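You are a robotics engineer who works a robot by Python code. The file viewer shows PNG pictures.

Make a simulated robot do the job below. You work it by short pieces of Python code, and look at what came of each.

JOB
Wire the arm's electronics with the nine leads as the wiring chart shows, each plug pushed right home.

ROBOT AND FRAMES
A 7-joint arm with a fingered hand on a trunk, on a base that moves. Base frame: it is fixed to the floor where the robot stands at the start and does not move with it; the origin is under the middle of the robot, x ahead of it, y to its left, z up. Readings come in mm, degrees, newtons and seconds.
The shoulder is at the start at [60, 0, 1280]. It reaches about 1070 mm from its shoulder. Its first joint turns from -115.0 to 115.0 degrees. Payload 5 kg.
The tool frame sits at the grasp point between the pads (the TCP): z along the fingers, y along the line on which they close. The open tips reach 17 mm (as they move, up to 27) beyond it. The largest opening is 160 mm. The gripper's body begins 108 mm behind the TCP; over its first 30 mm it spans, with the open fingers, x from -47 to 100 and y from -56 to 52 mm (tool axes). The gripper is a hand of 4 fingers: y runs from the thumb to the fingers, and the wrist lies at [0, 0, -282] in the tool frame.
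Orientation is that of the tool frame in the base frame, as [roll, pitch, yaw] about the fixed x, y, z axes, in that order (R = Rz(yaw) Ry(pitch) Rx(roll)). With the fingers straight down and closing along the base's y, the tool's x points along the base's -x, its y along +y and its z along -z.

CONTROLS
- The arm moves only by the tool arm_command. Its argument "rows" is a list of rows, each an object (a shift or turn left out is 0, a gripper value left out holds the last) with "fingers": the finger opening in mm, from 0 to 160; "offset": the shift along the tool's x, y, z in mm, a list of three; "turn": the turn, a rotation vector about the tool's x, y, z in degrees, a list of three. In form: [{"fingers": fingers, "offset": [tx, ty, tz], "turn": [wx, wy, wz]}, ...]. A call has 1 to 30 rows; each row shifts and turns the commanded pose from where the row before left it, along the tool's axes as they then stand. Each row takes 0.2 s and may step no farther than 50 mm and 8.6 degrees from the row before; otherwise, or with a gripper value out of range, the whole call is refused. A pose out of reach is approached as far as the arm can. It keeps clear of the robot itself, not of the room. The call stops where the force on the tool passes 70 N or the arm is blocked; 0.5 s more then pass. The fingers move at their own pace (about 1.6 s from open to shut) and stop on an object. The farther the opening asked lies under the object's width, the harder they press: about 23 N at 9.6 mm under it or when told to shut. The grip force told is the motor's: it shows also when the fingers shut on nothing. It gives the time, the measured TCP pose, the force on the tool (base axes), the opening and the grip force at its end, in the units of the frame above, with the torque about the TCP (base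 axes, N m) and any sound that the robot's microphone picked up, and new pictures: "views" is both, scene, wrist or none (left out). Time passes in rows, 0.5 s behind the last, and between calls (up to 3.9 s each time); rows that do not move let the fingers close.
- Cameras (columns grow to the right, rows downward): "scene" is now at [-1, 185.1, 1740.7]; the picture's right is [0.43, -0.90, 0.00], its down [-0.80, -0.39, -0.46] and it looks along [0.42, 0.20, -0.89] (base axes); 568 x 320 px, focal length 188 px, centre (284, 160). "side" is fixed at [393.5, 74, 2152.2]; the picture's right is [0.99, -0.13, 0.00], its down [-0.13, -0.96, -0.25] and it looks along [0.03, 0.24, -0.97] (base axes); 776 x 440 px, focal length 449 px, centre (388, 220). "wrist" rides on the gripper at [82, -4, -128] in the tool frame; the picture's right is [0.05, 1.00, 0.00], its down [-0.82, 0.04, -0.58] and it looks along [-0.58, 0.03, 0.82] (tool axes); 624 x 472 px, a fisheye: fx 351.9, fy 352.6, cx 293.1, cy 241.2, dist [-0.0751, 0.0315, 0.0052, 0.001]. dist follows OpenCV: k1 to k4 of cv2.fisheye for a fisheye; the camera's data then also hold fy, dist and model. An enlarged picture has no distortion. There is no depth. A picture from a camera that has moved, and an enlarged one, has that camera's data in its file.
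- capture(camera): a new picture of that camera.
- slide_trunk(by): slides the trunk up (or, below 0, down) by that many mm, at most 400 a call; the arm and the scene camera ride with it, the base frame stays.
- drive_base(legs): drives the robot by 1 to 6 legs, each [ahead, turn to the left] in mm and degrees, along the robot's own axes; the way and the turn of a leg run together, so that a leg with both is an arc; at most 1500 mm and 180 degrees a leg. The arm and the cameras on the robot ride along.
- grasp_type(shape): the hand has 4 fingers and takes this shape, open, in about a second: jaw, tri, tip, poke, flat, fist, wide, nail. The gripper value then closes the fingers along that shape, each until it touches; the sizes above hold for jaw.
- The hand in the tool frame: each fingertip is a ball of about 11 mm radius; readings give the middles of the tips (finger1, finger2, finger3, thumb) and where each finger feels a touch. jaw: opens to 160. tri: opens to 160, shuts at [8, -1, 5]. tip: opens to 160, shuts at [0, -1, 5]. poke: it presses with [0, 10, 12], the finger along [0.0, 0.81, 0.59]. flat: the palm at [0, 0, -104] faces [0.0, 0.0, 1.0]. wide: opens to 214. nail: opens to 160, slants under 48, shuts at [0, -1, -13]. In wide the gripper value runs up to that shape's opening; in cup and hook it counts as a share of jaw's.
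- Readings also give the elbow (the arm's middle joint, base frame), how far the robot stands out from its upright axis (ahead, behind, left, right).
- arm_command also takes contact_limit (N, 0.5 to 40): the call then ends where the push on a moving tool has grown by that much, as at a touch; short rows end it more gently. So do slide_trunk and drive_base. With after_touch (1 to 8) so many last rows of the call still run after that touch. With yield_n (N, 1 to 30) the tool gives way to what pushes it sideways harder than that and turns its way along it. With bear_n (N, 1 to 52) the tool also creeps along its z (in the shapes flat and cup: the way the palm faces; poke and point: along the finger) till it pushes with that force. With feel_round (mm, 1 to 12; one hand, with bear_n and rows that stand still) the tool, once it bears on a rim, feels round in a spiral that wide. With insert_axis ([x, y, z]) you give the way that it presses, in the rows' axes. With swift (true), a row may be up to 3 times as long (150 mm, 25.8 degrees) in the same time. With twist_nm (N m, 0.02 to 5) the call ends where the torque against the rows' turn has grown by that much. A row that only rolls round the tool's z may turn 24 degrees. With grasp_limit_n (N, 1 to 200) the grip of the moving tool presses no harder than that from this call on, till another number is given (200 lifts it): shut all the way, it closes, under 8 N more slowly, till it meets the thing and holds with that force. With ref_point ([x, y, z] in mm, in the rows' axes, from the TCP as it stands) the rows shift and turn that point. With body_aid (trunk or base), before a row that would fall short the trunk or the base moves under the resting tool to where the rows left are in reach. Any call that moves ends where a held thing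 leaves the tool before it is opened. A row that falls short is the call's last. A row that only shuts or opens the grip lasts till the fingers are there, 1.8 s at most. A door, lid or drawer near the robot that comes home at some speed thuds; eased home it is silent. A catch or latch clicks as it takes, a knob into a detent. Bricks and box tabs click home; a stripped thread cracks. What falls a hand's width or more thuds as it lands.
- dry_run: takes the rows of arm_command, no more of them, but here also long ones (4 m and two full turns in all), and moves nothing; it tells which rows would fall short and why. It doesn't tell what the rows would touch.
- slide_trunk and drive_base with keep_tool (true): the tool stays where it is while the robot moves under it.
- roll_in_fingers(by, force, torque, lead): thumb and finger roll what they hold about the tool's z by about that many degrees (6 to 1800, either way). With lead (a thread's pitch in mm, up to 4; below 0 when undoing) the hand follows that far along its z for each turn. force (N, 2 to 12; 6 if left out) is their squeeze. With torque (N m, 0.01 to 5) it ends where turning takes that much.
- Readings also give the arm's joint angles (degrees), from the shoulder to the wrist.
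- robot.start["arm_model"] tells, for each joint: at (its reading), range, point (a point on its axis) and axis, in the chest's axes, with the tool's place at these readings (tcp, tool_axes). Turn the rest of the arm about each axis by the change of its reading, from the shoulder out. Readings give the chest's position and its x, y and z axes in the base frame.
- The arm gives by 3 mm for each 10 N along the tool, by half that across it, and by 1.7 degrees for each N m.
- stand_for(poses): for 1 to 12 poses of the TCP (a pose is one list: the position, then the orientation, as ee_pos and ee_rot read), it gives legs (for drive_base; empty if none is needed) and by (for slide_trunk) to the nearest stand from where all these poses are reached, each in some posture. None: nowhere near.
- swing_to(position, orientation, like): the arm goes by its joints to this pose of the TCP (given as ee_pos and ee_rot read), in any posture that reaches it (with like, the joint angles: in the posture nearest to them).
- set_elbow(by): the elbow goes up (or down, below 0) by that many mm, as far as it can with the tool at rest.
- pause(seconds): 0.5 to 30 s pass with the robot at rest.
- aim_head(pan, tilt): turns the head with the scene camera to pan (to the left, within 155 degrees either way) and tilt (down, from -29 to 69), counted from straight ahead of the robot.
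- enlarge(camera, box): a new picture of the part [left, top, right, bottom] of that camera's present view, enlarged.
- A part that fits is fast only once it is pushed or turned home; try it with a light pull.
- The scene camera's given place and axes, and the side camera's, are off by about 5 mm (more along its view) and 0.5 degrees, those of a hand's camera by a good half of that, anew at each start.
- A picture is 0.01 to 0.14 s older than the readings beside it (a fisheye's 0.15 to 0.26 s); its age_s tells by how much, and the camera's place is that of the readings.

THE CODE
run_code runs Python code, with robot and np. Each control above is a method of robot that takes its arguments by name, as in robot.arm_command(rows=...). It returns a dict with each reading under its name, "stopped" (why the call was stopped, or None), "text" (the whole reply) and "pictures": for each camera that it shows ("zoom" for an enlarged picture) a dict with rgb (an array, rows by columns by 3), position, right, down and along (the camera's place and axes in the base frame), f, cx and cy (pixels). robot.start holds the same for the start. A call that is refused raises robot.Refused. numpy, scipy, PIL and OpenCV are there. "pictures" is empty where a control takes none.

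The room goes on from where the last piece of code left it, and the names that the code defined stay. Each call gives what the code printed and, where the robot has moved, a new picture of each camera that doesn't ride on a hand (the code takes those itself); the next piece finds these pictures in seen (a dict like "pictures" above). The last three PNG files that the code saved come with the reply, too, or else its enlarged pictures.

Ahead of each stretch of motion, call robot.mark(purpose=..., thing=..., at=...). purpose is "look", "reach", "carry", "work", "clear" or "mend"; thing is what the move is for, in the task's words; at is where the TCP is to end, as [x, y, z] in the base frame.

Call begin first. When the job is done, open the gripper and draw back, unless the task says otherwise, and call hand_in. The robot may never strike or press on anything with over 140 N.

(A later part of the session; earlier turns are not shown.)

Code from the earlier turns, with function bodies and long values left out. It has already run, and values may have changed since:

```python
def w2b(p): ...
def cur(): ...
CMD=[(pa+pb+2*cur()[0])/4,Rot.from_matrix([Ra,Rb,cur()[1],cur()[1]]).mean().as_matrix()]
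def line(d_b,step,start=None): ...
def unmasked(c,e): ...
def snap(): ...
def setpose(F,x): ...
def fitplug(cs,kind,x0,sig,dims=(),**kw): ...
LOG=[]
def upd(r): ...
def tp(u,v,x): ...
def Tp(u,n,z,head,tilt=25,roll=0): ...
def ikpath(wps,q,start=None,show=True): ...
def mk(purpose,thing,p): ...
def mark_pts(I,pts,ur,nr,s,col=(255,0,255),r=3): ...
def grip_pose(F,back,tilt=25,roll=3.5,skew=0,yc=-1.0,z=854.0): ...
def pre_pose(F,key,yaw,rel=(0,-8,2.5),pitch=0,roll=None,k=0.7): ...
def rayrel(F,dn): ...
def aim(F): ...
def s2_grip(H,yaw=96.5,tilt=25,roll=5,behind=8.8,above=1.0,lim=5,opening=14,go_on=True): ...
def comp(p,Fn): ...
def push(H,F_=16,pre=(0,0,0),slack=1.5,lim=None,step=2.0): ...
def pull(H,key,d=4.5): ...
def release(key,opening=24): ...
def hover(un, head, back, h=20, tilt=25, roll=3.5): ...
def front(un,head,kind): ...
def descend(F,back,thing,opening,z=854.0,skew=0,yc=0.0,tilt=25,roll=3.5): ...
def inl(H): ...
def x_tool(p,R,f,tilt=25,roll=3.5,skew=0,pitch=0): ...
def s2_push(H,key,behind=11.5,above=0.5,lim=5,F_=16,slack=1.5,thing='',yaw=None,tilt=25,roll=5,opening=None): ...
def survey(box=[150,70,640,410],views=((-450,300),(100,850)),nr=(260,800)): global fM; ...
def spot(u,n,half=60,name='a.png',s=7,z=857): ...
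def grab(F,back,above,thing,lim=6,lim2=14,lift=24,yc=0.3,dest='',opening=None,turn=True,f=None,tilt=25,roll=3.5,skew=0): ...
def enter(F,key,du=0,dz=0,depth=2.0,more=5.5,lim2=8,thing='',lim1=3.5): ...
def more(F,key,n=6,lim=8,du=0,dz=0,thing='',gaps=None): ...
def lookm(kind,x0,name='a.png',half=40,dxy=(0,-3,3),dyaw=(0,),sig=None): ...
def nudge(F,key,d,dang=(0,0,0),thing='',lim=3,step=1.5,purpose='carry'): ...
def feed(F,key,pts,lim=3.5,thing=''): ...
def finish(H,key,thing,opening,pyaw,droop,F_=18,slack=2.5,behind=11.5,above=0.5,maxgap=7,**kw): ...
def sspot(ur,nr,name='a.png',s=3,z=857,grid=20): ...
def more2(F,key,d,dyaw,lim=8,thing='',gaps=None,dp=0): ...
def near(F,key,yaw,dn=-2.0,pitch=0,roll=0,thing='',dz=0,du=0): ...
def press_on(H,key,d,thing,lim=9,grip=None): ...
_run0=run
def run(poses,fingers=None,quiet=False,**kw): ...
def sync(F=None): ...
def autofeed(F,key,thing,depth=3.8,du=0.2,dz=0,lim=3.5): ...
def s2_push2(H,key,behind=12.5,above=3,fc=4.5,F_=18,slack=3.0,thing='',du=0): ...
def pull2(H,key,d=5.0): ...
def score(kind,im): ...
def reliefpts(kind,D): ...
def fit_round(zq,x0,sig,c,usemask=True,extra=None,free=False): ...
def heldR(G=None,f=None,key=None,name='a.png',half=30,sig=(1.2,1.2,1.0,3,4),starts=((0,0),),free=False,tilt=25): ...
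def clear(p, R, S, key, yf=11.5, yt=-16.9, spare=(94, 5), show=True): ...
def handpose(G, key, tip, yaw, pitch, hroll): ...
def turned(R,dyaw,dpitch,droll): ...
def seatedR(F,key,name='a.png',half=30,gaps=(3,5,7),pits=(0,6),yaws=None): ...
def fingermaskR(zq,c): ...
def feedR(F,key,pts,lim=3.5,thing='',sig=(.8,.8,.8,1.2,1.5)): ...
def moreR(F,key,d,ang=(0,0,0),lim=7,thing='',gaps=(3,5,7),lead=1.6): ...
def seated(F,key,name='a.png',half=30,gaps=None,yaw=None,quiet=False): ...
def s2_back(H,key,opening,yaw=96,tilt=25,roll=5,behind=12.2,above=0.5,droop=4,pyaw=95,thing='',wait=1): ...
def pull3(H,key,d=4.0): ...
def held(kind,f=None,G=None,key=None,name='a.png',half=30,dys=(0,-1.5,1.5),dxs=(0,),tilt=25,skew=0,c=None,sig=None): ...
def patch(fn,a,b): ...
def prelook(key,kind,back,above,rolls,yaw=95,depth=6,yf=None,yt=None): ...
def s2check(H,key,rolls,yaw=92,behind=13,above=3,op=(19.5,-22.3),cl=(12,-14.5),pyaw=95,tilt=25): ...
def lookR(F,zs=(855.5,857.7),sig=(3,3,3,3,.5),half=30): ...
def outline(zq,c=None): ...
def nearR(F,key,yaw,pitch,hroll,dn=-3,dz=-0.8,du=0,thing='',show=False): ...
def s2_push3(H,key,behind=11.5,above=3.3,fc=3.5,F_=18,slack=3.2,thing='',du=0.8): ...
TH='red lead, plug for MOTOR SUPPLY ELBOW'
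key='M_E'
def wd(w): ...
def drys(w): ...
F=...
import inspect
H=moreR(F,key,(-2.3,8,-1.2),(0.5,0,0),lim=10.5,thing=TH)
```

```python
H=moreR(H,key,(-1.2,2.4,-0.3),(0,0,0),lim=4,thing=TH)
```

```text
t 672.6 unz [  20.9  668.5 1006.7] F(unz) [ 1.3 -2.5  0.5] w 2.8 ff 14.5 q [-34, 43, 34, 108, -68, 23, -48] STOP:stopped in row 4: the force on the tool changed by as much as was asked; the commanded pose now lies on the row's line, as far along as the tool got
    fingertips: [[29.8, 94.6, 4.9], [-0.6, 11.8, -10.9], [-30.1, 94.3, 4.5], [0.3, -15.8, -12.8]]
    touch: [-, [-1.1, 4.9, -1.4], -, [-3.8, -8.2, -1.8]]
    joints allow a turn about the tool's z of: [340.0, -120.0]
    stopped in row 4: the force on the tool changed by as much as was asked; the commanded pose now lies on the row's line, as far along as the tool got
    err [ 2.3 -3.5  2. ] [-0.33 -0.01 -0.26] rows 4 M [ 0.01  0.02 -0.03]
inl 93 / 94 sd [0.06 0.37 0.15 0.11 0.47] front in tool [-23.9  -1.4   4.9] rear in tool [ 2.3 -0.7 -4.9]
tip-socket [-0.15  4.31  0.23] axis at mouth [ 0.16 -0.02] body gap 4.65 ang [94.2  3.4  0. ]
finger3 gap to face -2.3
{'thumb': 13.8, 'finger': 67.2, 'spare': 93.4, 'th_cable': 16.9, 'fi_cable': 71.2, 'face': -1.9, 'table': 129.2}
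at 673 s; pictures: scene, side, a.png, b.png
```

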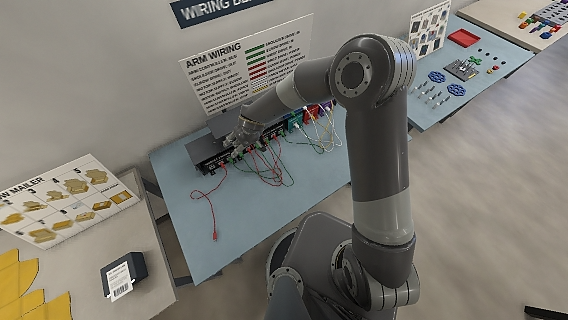

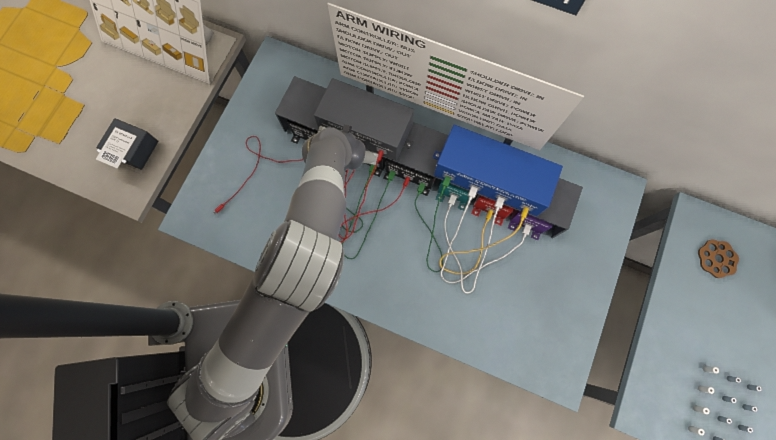

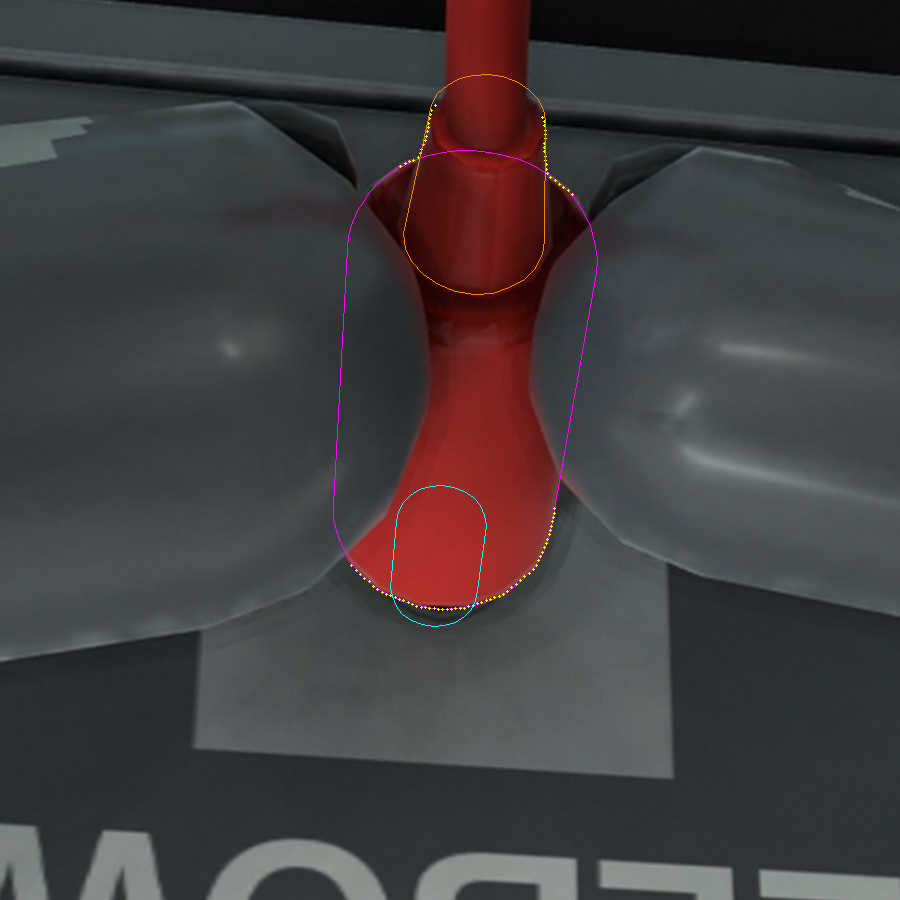

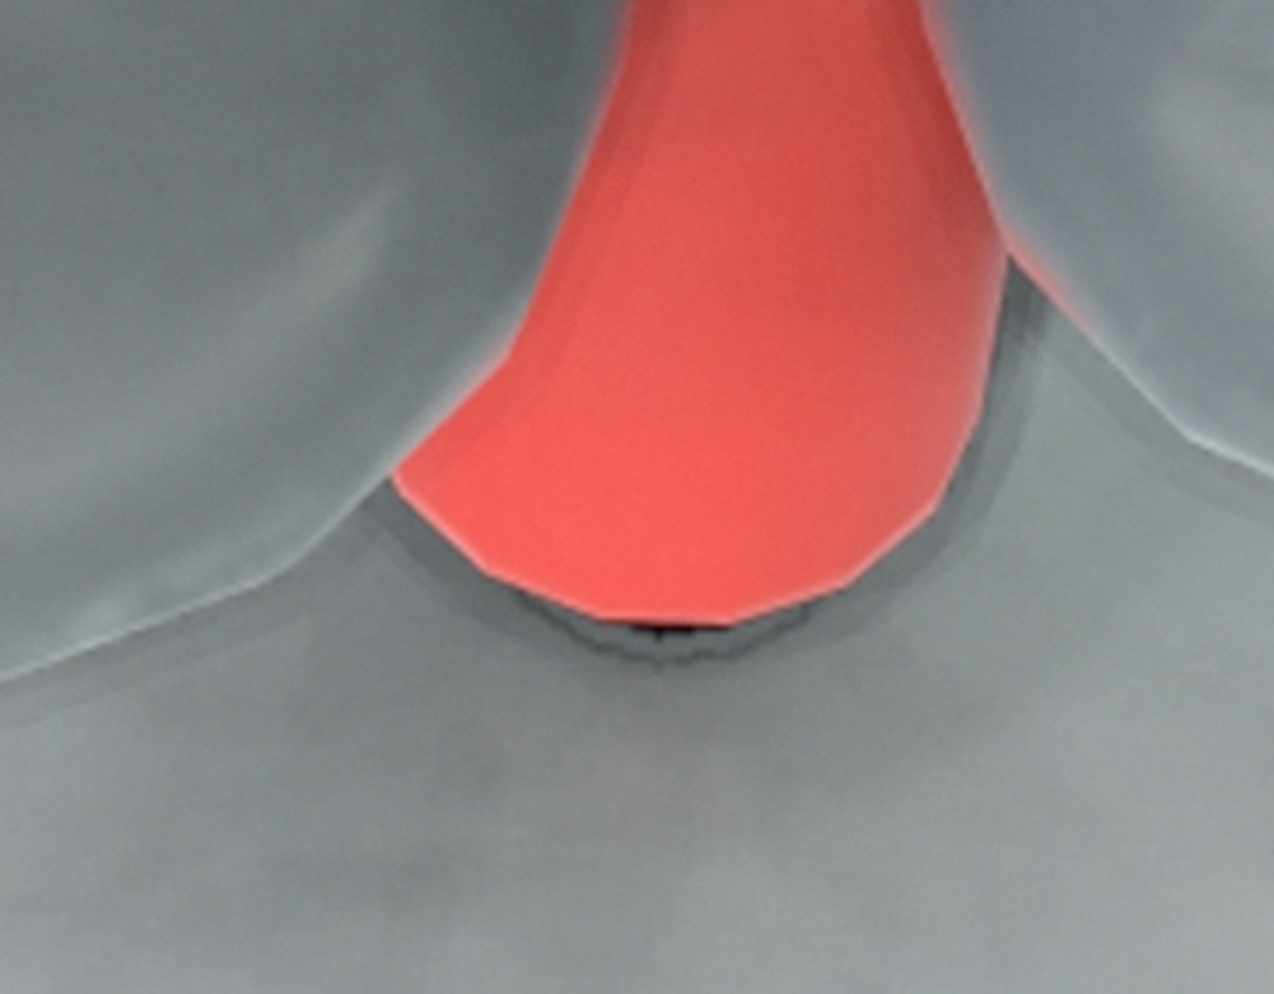

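```python
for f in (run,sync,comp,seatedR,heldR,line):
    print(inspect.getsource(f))
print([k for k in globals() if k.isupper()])
print(w2b(CMD[0]), w2b(cur()[0]))
```

```text
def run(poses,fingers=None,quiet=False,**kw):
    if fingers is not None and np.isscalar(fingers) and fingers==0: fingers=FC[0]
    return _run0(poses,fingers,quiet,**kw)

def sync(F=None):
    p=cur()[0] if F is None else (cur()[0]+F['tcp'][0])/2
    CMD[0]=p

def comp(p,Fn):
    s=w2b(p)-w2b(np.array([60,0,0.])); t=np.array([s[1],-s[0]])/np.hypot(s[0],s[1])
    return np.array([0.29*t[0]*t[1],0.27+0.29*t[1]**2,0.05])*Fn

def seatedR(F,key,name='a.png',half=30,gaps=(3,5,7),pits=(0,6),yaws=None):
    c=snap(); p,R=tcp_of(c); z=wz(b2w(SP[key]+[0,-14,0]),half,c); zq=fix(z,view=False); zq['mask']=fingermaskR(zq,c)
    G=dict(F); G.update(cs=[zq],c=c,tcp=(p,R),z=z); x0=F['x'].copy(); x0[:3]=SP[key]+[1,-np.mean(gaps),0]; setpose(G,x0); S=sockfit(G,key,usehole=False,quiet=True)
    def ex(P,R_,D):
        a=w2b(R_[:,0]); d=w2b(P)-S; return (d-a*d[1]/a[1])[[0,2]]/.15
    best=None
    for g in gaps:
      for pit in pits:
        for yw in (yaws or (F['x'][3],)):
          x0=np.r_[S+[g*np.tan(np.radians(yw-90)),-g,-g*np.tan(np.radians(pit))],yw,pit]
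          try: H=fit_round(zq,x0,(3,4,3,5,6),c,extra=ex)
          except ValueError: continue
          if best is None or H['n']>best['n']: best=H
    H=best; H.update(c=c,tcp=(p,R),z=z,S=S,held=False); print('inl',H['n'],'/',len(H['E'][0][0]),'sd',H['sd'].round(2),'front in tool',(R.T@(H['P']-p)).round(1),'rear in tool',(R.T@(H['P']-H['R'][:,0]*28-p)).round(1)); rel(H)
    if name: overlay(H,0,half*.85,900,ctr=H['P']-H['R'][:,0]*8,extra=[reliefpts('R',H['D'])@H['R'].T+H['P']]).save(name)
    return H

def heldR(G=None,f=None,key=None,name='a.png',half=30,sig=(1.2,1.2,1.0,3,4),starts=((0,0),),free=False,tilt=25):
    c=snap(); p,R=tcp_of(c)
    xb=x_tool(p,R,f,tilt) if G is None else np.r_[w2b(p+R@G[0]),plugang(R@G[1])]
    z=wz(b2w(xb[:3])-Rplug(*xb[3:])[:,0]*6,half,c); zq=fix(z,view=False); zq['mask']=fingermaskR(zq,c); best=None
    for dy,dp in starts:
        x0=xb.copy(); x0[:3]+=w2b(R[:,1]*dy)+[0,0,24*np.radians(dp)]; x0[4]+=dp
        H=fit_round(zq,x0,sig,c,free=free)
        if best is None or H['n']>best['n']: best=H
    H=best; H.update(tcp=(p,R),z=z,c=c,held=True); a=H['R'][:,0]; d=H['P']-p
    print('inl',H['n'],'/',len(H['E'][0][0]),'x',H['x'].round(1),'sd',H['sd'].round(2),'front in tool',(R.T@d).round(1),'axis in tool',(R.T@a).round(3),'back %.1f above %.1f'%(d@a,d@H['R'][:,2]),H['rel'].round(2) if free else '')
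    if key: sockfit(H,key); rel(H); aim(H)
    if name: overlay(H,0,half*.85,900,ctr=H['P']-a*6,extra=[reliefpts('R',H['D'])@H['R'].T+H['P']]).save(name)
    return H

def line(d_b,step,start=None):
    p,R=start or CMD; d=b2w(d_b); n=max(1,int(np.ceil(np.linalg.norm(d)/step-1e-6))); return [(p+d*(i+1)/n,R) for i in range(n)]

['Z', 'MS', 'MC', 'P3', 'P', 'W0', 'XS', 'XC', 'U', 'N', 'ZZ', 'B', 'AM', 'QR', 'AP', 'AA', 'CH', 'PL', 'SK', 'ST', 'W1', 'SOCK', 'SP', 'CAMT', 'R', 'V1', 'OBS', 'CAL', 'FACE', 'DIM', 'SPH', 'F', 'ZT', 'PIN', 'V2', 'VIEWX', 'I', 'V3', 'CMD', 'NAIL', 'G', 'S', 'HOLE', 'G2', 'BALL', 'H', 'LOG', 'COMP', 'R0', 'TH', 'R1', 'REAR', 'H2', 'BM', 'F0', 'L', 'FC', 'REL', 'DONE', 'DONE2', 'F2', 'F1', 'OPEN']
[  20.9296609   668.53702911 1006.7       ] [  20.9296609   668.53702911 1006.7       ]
at 673 s; pictures: none, as the robot has not moved
```

```python
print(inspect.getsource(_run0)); print(type(LOG),len(LOG))
for l in LOG[-45:]:
    try:
        if isinstance(l,dict):
            print(round(l.get('time',0),1), w2b(l['ee_pos']).round(1), w2b(l['contact_force']).round(1), l['gripper_width'], l['finger_force'], (l.get('stopped') or '')[:30], 'SNAP' if 'snap' in l['text'] else '')
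        else: print(str(l)[:200])
    except Exception as e: print('err',e,str(l)[:200])
```

```text
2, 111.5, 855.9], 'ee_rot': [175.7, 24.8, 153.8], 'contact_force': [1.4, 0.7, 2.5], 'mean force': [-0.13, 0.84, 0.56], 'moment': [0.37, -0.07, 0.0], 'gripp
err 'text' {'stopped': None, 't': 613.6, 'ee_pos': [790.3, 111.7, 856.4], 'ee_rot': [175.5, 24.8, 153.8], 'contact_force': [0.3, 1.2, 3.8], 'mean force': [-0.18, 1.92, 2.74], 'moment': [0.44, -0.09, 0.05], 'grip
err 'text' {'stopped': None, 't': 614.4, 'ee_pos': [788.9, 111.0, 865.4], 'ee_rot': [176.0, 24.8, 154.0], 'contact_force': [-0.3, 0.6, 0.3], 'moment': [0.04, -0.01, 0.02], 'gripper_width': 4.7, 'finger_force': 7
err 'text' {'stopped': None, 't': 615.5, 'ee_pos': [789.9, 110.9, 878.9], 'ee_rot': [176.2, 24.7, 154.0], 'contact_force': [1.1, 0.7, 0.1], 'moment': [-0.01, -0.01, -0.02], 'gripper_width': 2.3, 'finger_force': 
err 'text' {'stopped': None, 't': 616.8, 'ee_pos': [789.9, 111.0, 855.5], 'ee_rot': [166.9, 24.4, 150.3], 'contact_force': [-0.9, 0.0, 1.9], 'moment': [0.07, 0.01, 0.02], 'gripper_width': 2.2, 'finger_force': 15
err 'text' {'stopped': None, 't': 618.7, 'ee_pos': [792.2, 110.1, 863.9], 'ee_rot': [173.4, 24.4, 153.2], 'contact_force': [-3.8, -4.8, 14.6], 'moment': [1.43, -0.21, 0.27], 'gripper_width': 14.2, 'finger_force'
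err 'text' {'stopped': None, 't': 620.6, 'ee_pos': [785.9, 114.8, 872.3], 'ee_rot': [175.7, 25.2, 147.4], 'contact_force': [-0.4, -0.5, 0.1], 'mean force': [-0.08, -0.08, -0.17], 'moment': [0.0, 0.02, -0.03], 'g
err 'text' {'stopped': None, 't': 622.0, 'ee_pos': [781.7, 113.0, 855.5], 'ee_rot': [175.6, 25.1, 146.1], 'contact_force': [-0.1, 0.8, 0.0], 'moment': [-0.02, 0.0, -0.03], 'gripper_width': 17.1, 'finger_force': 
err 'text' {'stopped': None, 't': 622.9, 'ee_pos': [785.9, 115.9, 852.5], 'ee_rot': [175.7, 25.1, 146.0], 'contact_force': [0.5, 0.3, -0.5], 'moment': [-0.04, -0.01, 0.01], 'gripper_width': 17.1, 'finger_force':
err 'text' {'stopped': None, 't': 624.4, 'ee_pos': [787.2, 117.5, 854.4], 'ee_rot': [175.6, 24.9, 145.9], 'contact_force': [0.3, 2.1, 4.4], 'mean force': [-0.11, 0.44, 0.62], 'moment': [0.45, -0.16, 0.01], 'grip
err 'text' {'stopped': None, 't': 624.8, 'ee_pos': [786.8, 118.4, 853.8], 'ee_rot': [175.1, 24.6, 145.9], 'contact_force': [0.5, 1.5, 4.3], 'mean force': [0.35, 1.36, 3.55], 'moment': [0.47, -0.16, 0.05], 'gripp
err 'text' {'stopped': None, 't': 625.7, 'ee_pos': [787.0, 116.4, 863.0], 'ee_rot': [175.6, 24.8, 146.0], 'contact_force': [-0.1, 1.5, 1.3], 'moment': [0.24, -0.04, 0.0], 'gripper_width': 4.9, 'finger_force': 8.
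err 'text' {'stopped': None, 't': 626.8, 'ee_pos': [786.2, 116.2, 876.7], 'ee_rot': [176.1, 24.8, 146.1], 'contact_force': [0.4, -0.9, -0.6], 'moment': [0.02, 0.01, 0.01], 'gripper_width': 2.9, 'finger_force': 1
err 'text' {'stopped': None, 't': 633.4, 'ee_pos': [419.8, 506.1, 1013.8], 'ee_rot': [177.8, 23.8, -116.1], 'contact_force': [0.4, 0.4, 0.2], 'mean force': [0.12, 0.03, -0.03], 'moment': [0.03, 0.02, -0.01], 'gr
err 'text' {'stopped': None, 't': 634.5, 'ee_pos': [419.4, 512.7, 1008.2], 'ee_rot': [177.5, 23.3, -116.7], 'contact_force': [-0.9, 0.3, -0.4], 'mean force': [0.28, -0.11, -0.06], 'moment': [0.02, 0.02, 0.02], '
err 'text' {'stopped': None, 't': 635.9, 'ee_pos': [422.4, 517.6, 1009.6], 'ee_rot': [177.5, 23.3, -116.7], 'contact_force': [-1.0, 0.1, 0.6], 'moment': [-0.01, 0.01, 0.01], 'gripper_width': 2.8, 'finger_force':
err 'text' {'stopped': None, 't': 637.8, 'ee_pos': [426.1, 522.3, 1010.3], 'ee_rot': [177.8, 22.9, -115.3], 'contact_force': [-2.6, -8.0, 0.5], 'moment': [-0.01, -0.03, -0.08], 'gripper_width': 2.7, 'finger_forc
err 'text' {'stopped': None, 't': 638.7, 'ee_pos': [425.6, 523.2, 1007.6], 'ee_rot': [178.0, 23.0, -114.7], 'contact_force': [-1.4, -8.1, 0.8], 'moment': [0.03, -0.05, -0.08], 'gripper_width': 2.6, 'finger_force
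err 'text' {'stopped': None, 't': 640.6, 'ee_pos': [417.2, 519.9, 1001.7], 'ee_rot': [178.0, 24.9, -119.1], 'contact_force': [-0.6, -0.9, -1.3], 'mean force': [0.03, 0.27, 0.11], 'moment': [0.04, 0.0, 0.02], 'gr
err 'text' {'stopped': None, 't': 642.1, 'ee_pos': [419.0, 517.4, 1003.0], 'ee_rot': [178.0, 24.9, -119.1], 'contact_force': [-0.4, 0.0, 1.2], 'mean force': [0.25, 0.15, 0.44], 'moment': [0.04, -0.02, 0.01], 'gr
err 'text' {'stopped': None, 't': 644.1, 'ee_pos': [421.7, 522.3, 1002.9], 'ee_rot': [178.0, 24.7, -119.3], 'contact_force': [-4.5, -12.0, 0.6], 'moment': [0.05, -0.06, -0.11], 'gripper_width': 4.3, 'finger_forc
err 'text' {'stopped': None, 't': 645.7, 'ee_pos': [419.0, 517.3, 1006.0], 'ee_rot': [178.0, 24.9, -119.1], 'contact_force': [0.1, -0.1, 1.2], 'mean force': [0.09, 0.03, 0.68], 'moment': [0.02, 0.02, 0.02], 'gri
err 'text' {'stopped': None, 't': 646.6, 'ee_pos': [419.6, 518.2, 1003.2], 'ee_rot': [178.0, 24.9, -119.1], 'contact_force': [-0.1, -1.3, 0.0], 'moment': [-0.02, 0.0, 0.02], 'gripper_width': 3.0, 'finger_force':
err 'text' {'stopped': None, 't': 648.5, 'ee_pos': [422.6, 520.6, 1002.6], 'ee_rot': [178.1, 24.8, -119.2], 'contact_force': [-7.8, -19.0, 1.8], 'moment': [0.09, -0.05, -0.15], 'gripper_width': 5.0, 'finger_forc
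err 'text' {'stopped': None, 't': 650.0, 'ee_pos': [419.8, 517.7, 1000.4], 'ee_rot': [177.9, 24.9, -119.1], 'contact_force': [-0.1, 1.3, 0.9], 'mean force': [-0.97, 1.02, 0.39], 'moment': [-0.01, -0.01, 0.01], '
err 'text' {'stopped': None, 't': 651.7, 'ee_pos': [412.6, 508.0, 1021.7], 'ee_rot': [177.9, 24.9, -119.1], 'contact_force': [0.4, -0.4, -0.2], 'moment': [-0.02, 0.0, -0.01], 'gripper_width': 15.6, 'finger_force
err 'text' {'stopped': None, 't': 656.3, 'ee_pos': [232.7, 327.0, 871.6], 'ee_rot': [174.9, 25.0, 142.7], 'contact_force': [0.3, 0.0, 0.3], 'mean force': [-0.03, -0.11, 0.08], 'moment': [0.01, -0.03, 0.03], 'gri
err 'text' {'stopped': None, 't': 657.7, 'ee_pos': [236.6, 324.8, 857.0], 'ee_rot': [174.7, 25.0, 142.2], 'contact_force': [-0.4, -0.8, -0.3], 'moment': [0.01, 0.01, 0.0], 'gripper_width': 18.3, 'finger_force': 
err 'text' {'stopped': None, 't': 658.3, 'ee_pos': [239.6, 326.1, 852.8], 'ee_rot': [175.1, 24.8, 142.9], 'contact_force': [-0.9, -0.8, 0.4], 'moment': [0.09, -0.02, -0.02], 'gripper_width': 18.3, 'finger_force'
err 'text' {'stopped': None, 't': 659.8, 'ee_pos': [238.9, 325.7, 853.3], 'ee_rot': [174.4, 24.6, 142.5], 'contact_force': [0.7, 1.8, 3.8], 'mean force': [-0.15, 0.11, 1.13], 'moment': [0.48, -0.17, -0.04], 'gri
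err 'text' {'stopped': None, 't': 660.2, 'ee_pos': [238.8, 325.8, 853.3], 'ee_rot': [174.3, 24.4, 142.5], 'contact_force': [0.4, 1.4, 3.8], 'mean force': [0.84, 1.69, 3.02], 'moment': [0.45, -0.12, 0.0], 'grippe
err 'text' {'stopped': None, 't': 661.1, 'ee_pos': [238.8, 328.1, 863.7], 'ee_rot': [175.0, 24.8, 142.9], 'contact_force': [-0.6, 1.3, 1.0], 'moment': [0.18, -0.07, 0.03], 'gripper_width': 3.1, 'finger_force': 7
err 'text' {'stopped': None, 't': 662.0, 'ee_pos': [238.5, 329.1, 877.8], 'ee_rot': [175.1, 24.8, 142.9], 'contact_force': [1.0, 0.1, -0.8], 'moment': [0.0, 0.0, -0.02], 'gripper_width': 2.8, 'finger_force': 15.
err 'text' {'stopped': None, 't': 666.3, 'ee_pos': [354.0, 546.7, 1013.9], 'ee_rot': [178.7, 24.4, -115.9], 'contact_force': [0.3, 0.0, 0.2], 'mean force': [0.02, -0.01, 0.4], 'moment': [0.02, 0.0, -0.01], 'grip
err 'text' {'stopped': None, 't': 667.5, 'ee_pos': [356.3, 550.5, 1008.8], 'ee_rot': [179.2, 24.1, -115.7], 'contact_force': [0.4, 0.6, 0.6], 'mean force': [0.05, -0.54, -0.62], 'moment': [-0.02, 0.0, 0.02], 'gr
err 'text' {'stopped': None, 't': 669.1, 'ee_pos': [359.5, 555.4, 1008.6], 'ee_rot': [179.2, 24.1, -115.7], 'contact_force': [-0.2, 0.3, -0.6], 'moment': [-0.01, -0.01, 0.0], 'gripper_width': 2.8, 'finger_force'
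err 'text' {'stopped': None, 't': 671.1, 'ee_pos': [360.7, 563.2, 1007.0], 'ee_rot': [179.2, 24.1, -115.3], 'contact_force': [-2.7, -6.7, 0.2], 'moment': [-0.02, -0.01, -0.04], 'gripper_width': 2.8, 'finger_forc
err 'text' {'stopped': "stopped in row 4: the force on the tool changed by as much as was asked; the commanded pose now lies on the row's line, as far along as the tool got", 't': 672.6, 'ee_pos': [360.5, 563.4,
at 673 s; pictures: none, as the robot has not moved
```

```python
H=moreR(H,key,(-0.7,2.7,-0.2),(0,0,0),lim=9,thing=TH)
```

```text
t 673.5 unz [  22.2  668.1 1004.4] F(unz) [ 2.  -7.5  2.6] w 2.6 ff 14.9 q [-34, 43, 34, 107, -68, 23, -48] 
    fingertips: [[29.8, 94.6, 4.9], [-0.6, 11.8, -10.9], [-30.1, 94.3, 4.5], [0.3, -15.8, -12.8]]
    touch: [-, [-1.1, 5.5, -3.0], [-38.9, 93.3, 9.0], [-5.2, -7.6, -2.0]]
    joints allow a turn about the tool's z of: [340.0, -120.0]
    err [ 2.  -3.1 -2.1] [-0.   0.  -0.1] rows 4 M [ 0.07  0.05 -0.06]
inl 93 / 95 sd [0.06 0.37 0.15 0.11 0.48] front in tool [-23.9  -1.4   4.5] rear in tool [ 2.4 -0.7 -5.1]
tip-socket [-0.15  4.27  0.27] axis at mouth [ 0.15 -0.02] body gap 4.69 ang [94.   3.8  0. ]
finger3 gap to face -2.5
{'thumb': 13.7, 'finger': 67.2, 'spare': 93.1, 'th_cable': 16.8, 'fi_cable': 71.3, 'face': -2.2, 'table': 129.0}
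at 674 s; pictures: scene, side, a.png, b.png
```

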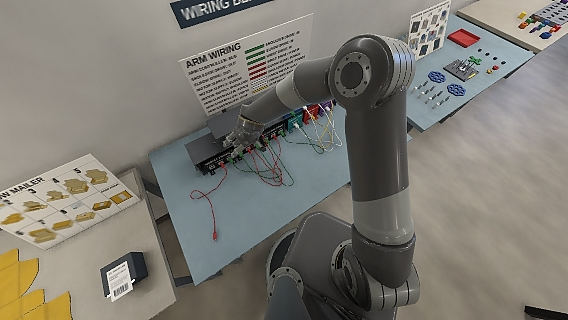

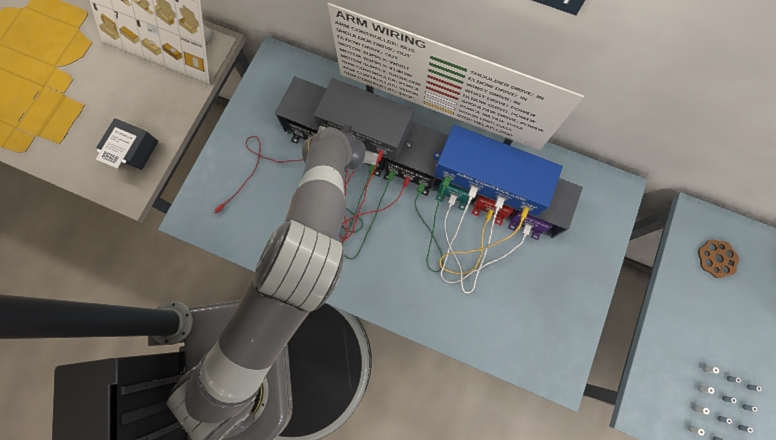

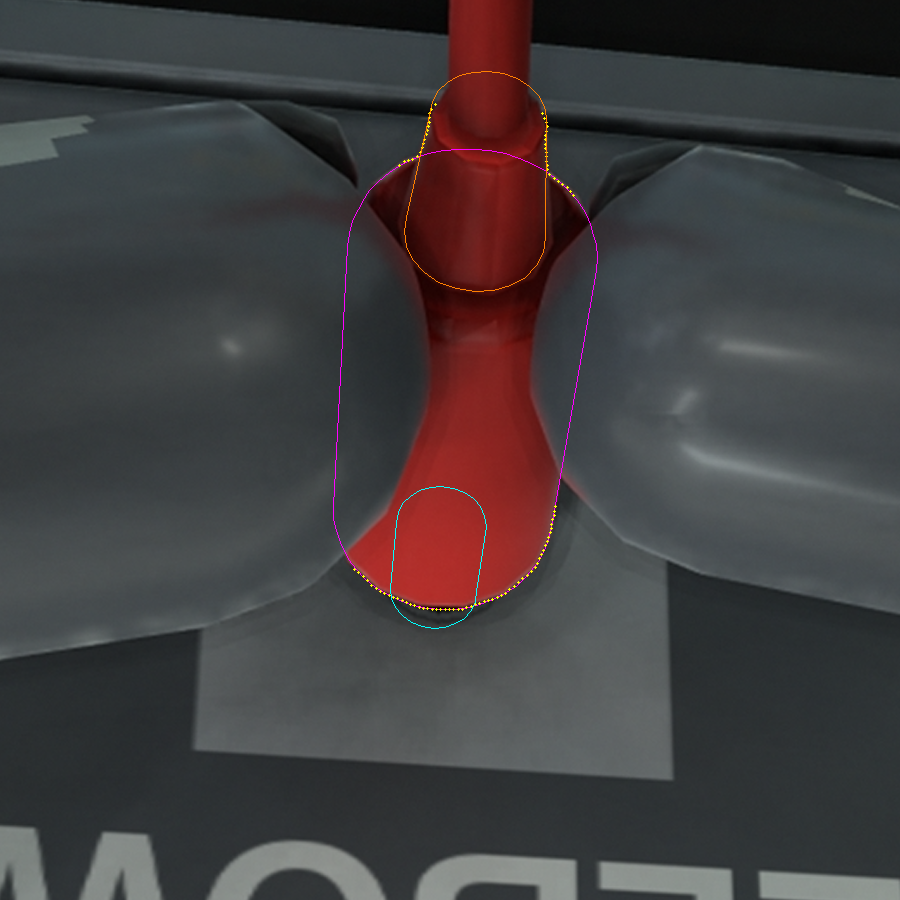

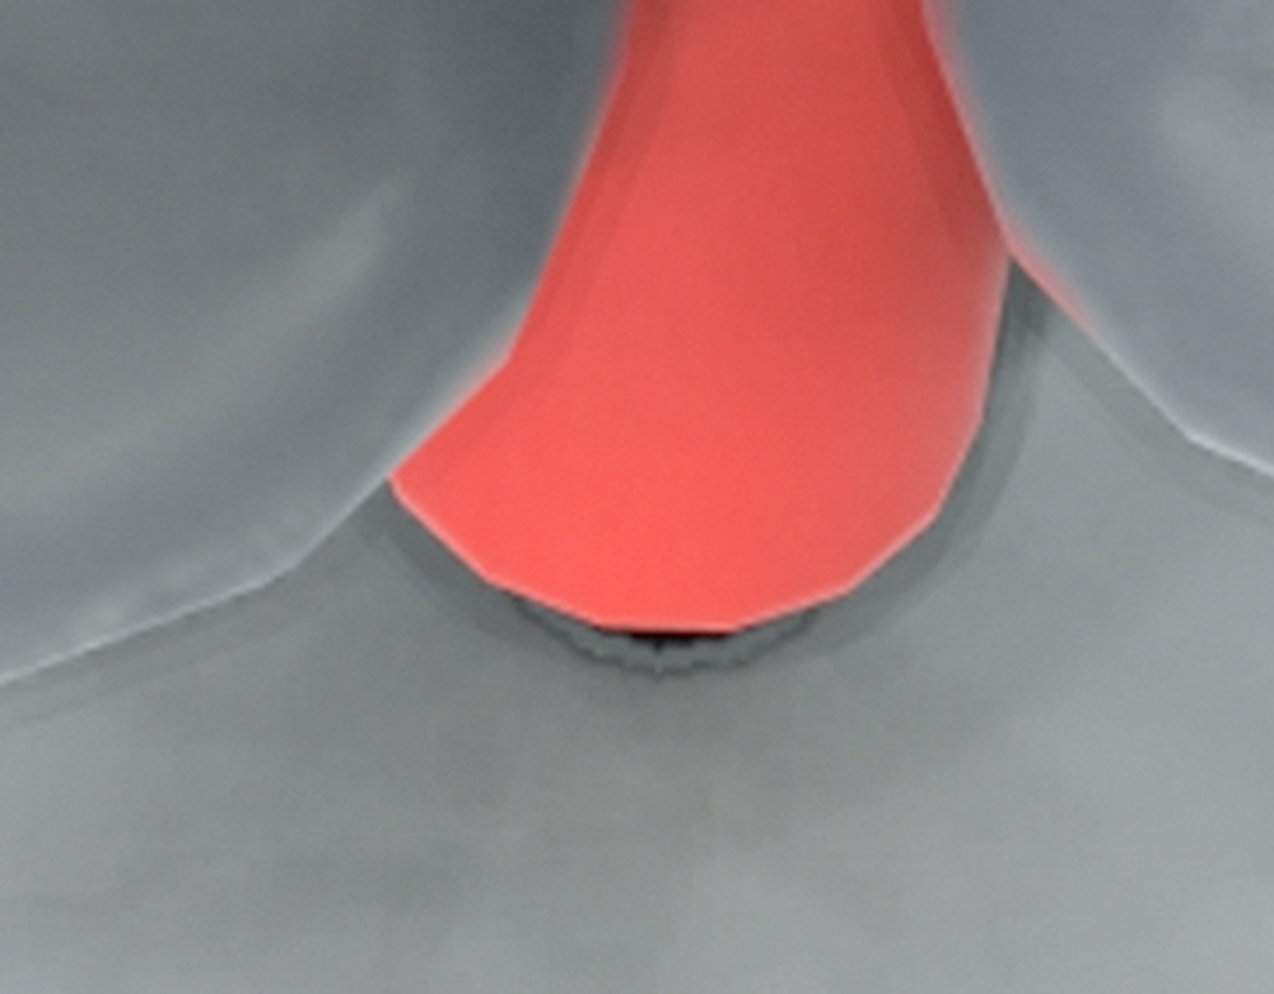

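```python
H=s2_back(H,key,11.5,yaw=92.5,roll=1,pyaw=93.5,droop=2.5,behind=12,above=4.5,thing=TH,wait=2)
```

```text
back by [ -0.5 -10.9  -3.2]
t 675.4 unz [  20.7  657.4 1002.5] F(unz) [-0.4 -0.7 -0.1] w 11.9 ff 0.3 q [-39, 40, 28, 111, -72, 18, -36] 
    mean force: [-0.12, 0.04, -0.13]
    fingertips: [[30.2, 121.5, -12.0], [-0.5, 15.2, -12.1], [-29.5, 123.7, -14.7], [0.1, -19.3, -14.2]]
    joints allow a turn about the tool's z of: [340.0, -140.0]
    err [ 1.  -0.5 -0.8] [ 0.21 -0.09  0.04] rows 7 M [-0.01 -0.03 -0.03]
inl 181 / 185 sd [0.04 0.33 0.12 0.1  0.35] front in tool [-34.3  -2.    5.7] rear in tool [-8.2 -2.1 -4.4]
tip-socket [-0.08  3.97  0.3 ] axis at mouth [0.11 0.02] body gap 4.99 ang [92.7  4.1  0. ]
finger3 gap to face 12.9
at 675 s; pictures: scene, side, a.png, b.png
```

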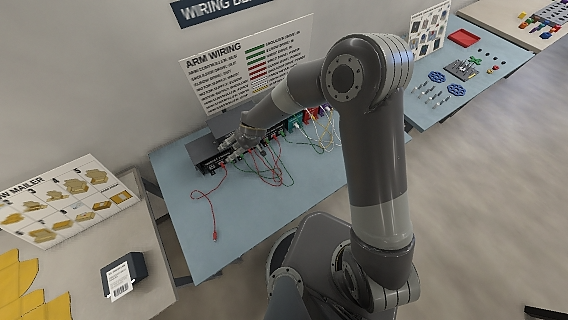

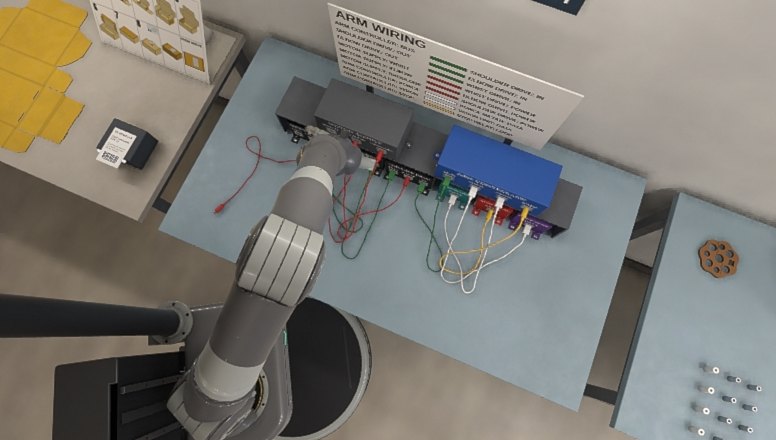

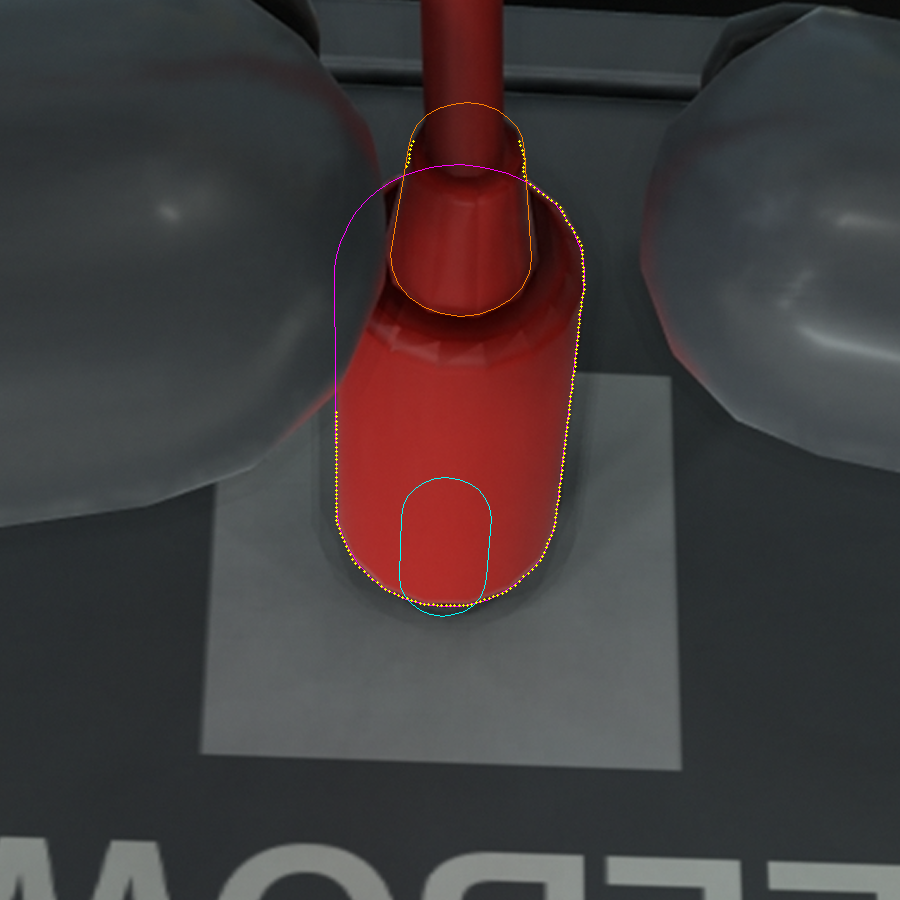

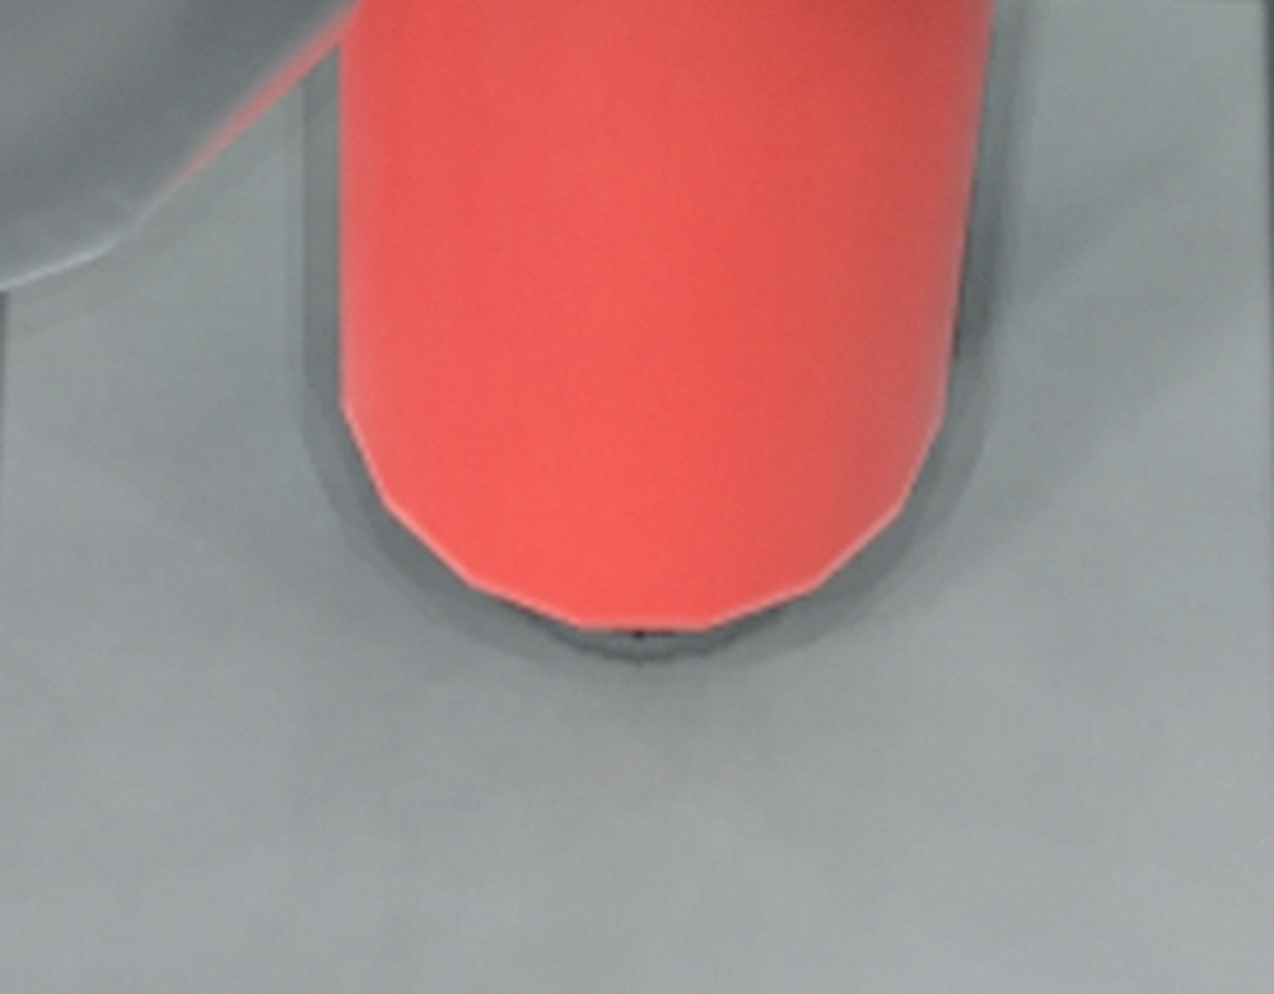

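```python
OPEN=11.5
H=s2_push3(H,key,thing=TH,du=0.4,F_=20,slack=4); print(H['snap'])
```

```text
shift [ 0.5 -0.5 -1.6] straighten [-1.5  0.   3.4] gap 5.0
closed 3.9 0.1 [[29.7, 122.9, -13.0], [0.3, 11.3, -12.0], [-29.7, 124.6, -15.0], [0.2, -15.2, -14.0]] None
t 679.2 unz [  21.4  663.9 1003. ] F(unz) [  1.5 -16.9  -1.6] w 4.4 ff 0.1 q [-38, 42, 30, 109, -70, 20, -40] 
    fingertips: [[29.4, 125.3, -14.6], [0.3, 11.3, -12.0], [-29.7, 124.6, -15.0], [0.0, -12.6, -15.1]]
    touch: [-, -, -, [-6.9, -5.2, -3.7]]
    joints allow a turn about the tool's z of: [330.0, -130.0]
    heard: snap
    err [ 2.3 -7.9 -3.1] [-0.1   0.08 -0.37] rows 10 M [ 0.09  0.03 -0.07]
inl 78 / 78 sd [0.08 0.44 0.16 1.17 3.91] front in tool [-33.3  -0.4   6.5] rear in tool [-6.8  1.5 -2.5]
tip-socket [ 0.28 10.12  1.07] axis at mouth [-0.01  0.03] body gap -1.17 ang [88.3  5.9  0. ]
finger3 gap to face 5.2
True
at 679 s; pictures: scene, side, a.png, b.png
```

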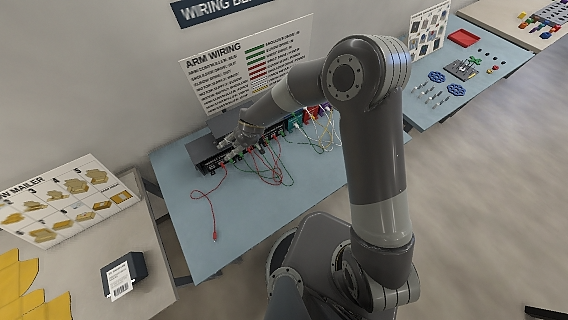

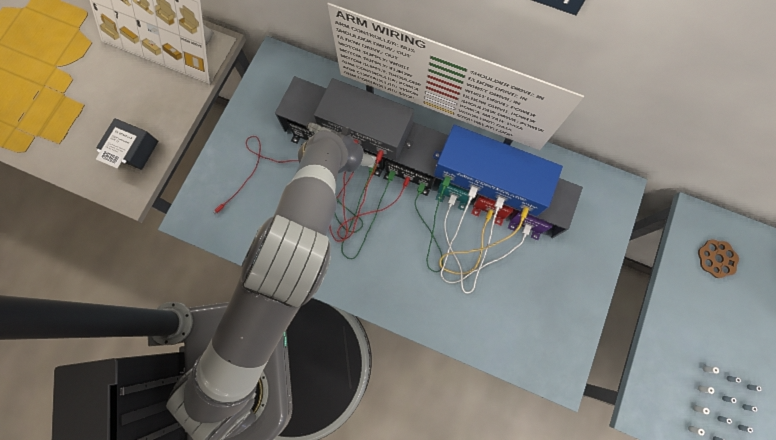

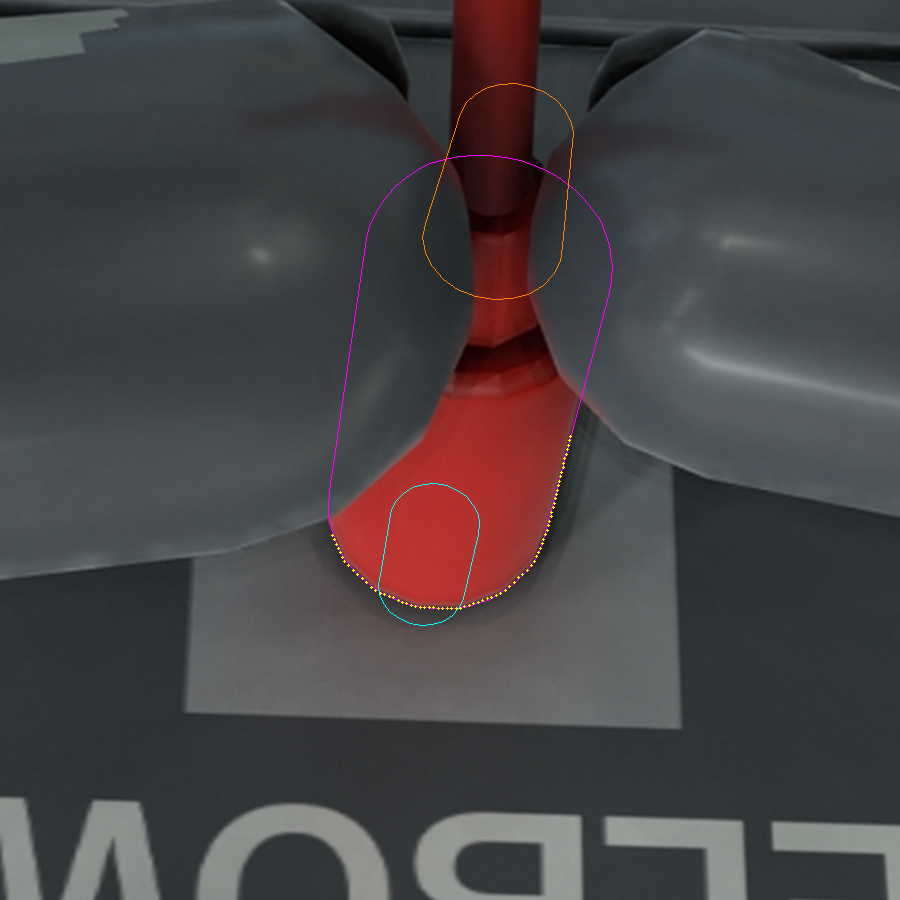

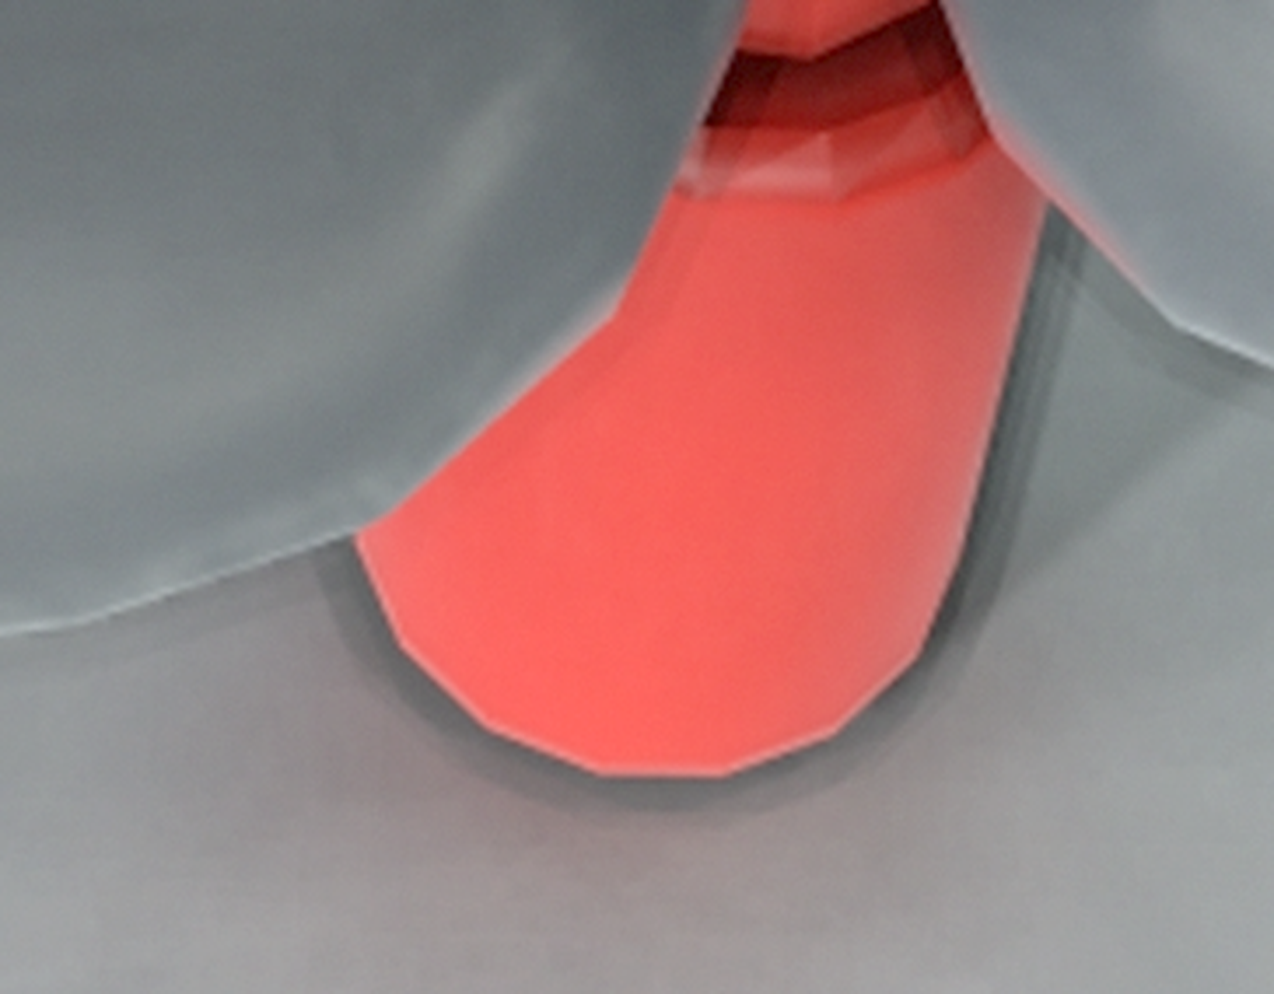

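```python
H=pull3(H,key,d=6.0)
```

```text
t 680.5 unz [  20.5  663.  1005. ] F(unz) [0.7 2.  0.7] w 0.0 ff 3.0 q [-38, 41, 29, 110, -71, 19, -38] 
    mean force: [1.22, 0.41, 0.3]
    fingertips: [[29.1, 108.3, -4.0], [0.1, 10.4, -12.3], [-30.1, 108.6, -3.0], [-0.4, -13.6, -14.5]]
    touch: [-, [-5.4, 1.4, -3.6], -, [-8.0, -5.0, -2.2]]
    joints allow a turn about the tool's z of: [340.0, -130.0]
    err [ 1.4  2.5 -1.1] [0.3  0.01 0.09] rows 6 M [-0.02  0.03  0.01]
inl 76 / 76 sd [0.07 0.59 0.15 1.27 4.51] front in tool [-33.8  -1.9   8. ] rear in tool [-8.1 -0.4 -3.1]
tip-socket [0.06 9.53 0.33] axis at mouth [-0.03  0.04] body gap -0.54 ang [89.5  1.8  0. ]
finger3 gap to face 1.7
at 681 s; pictures: scene, side, a.png
```

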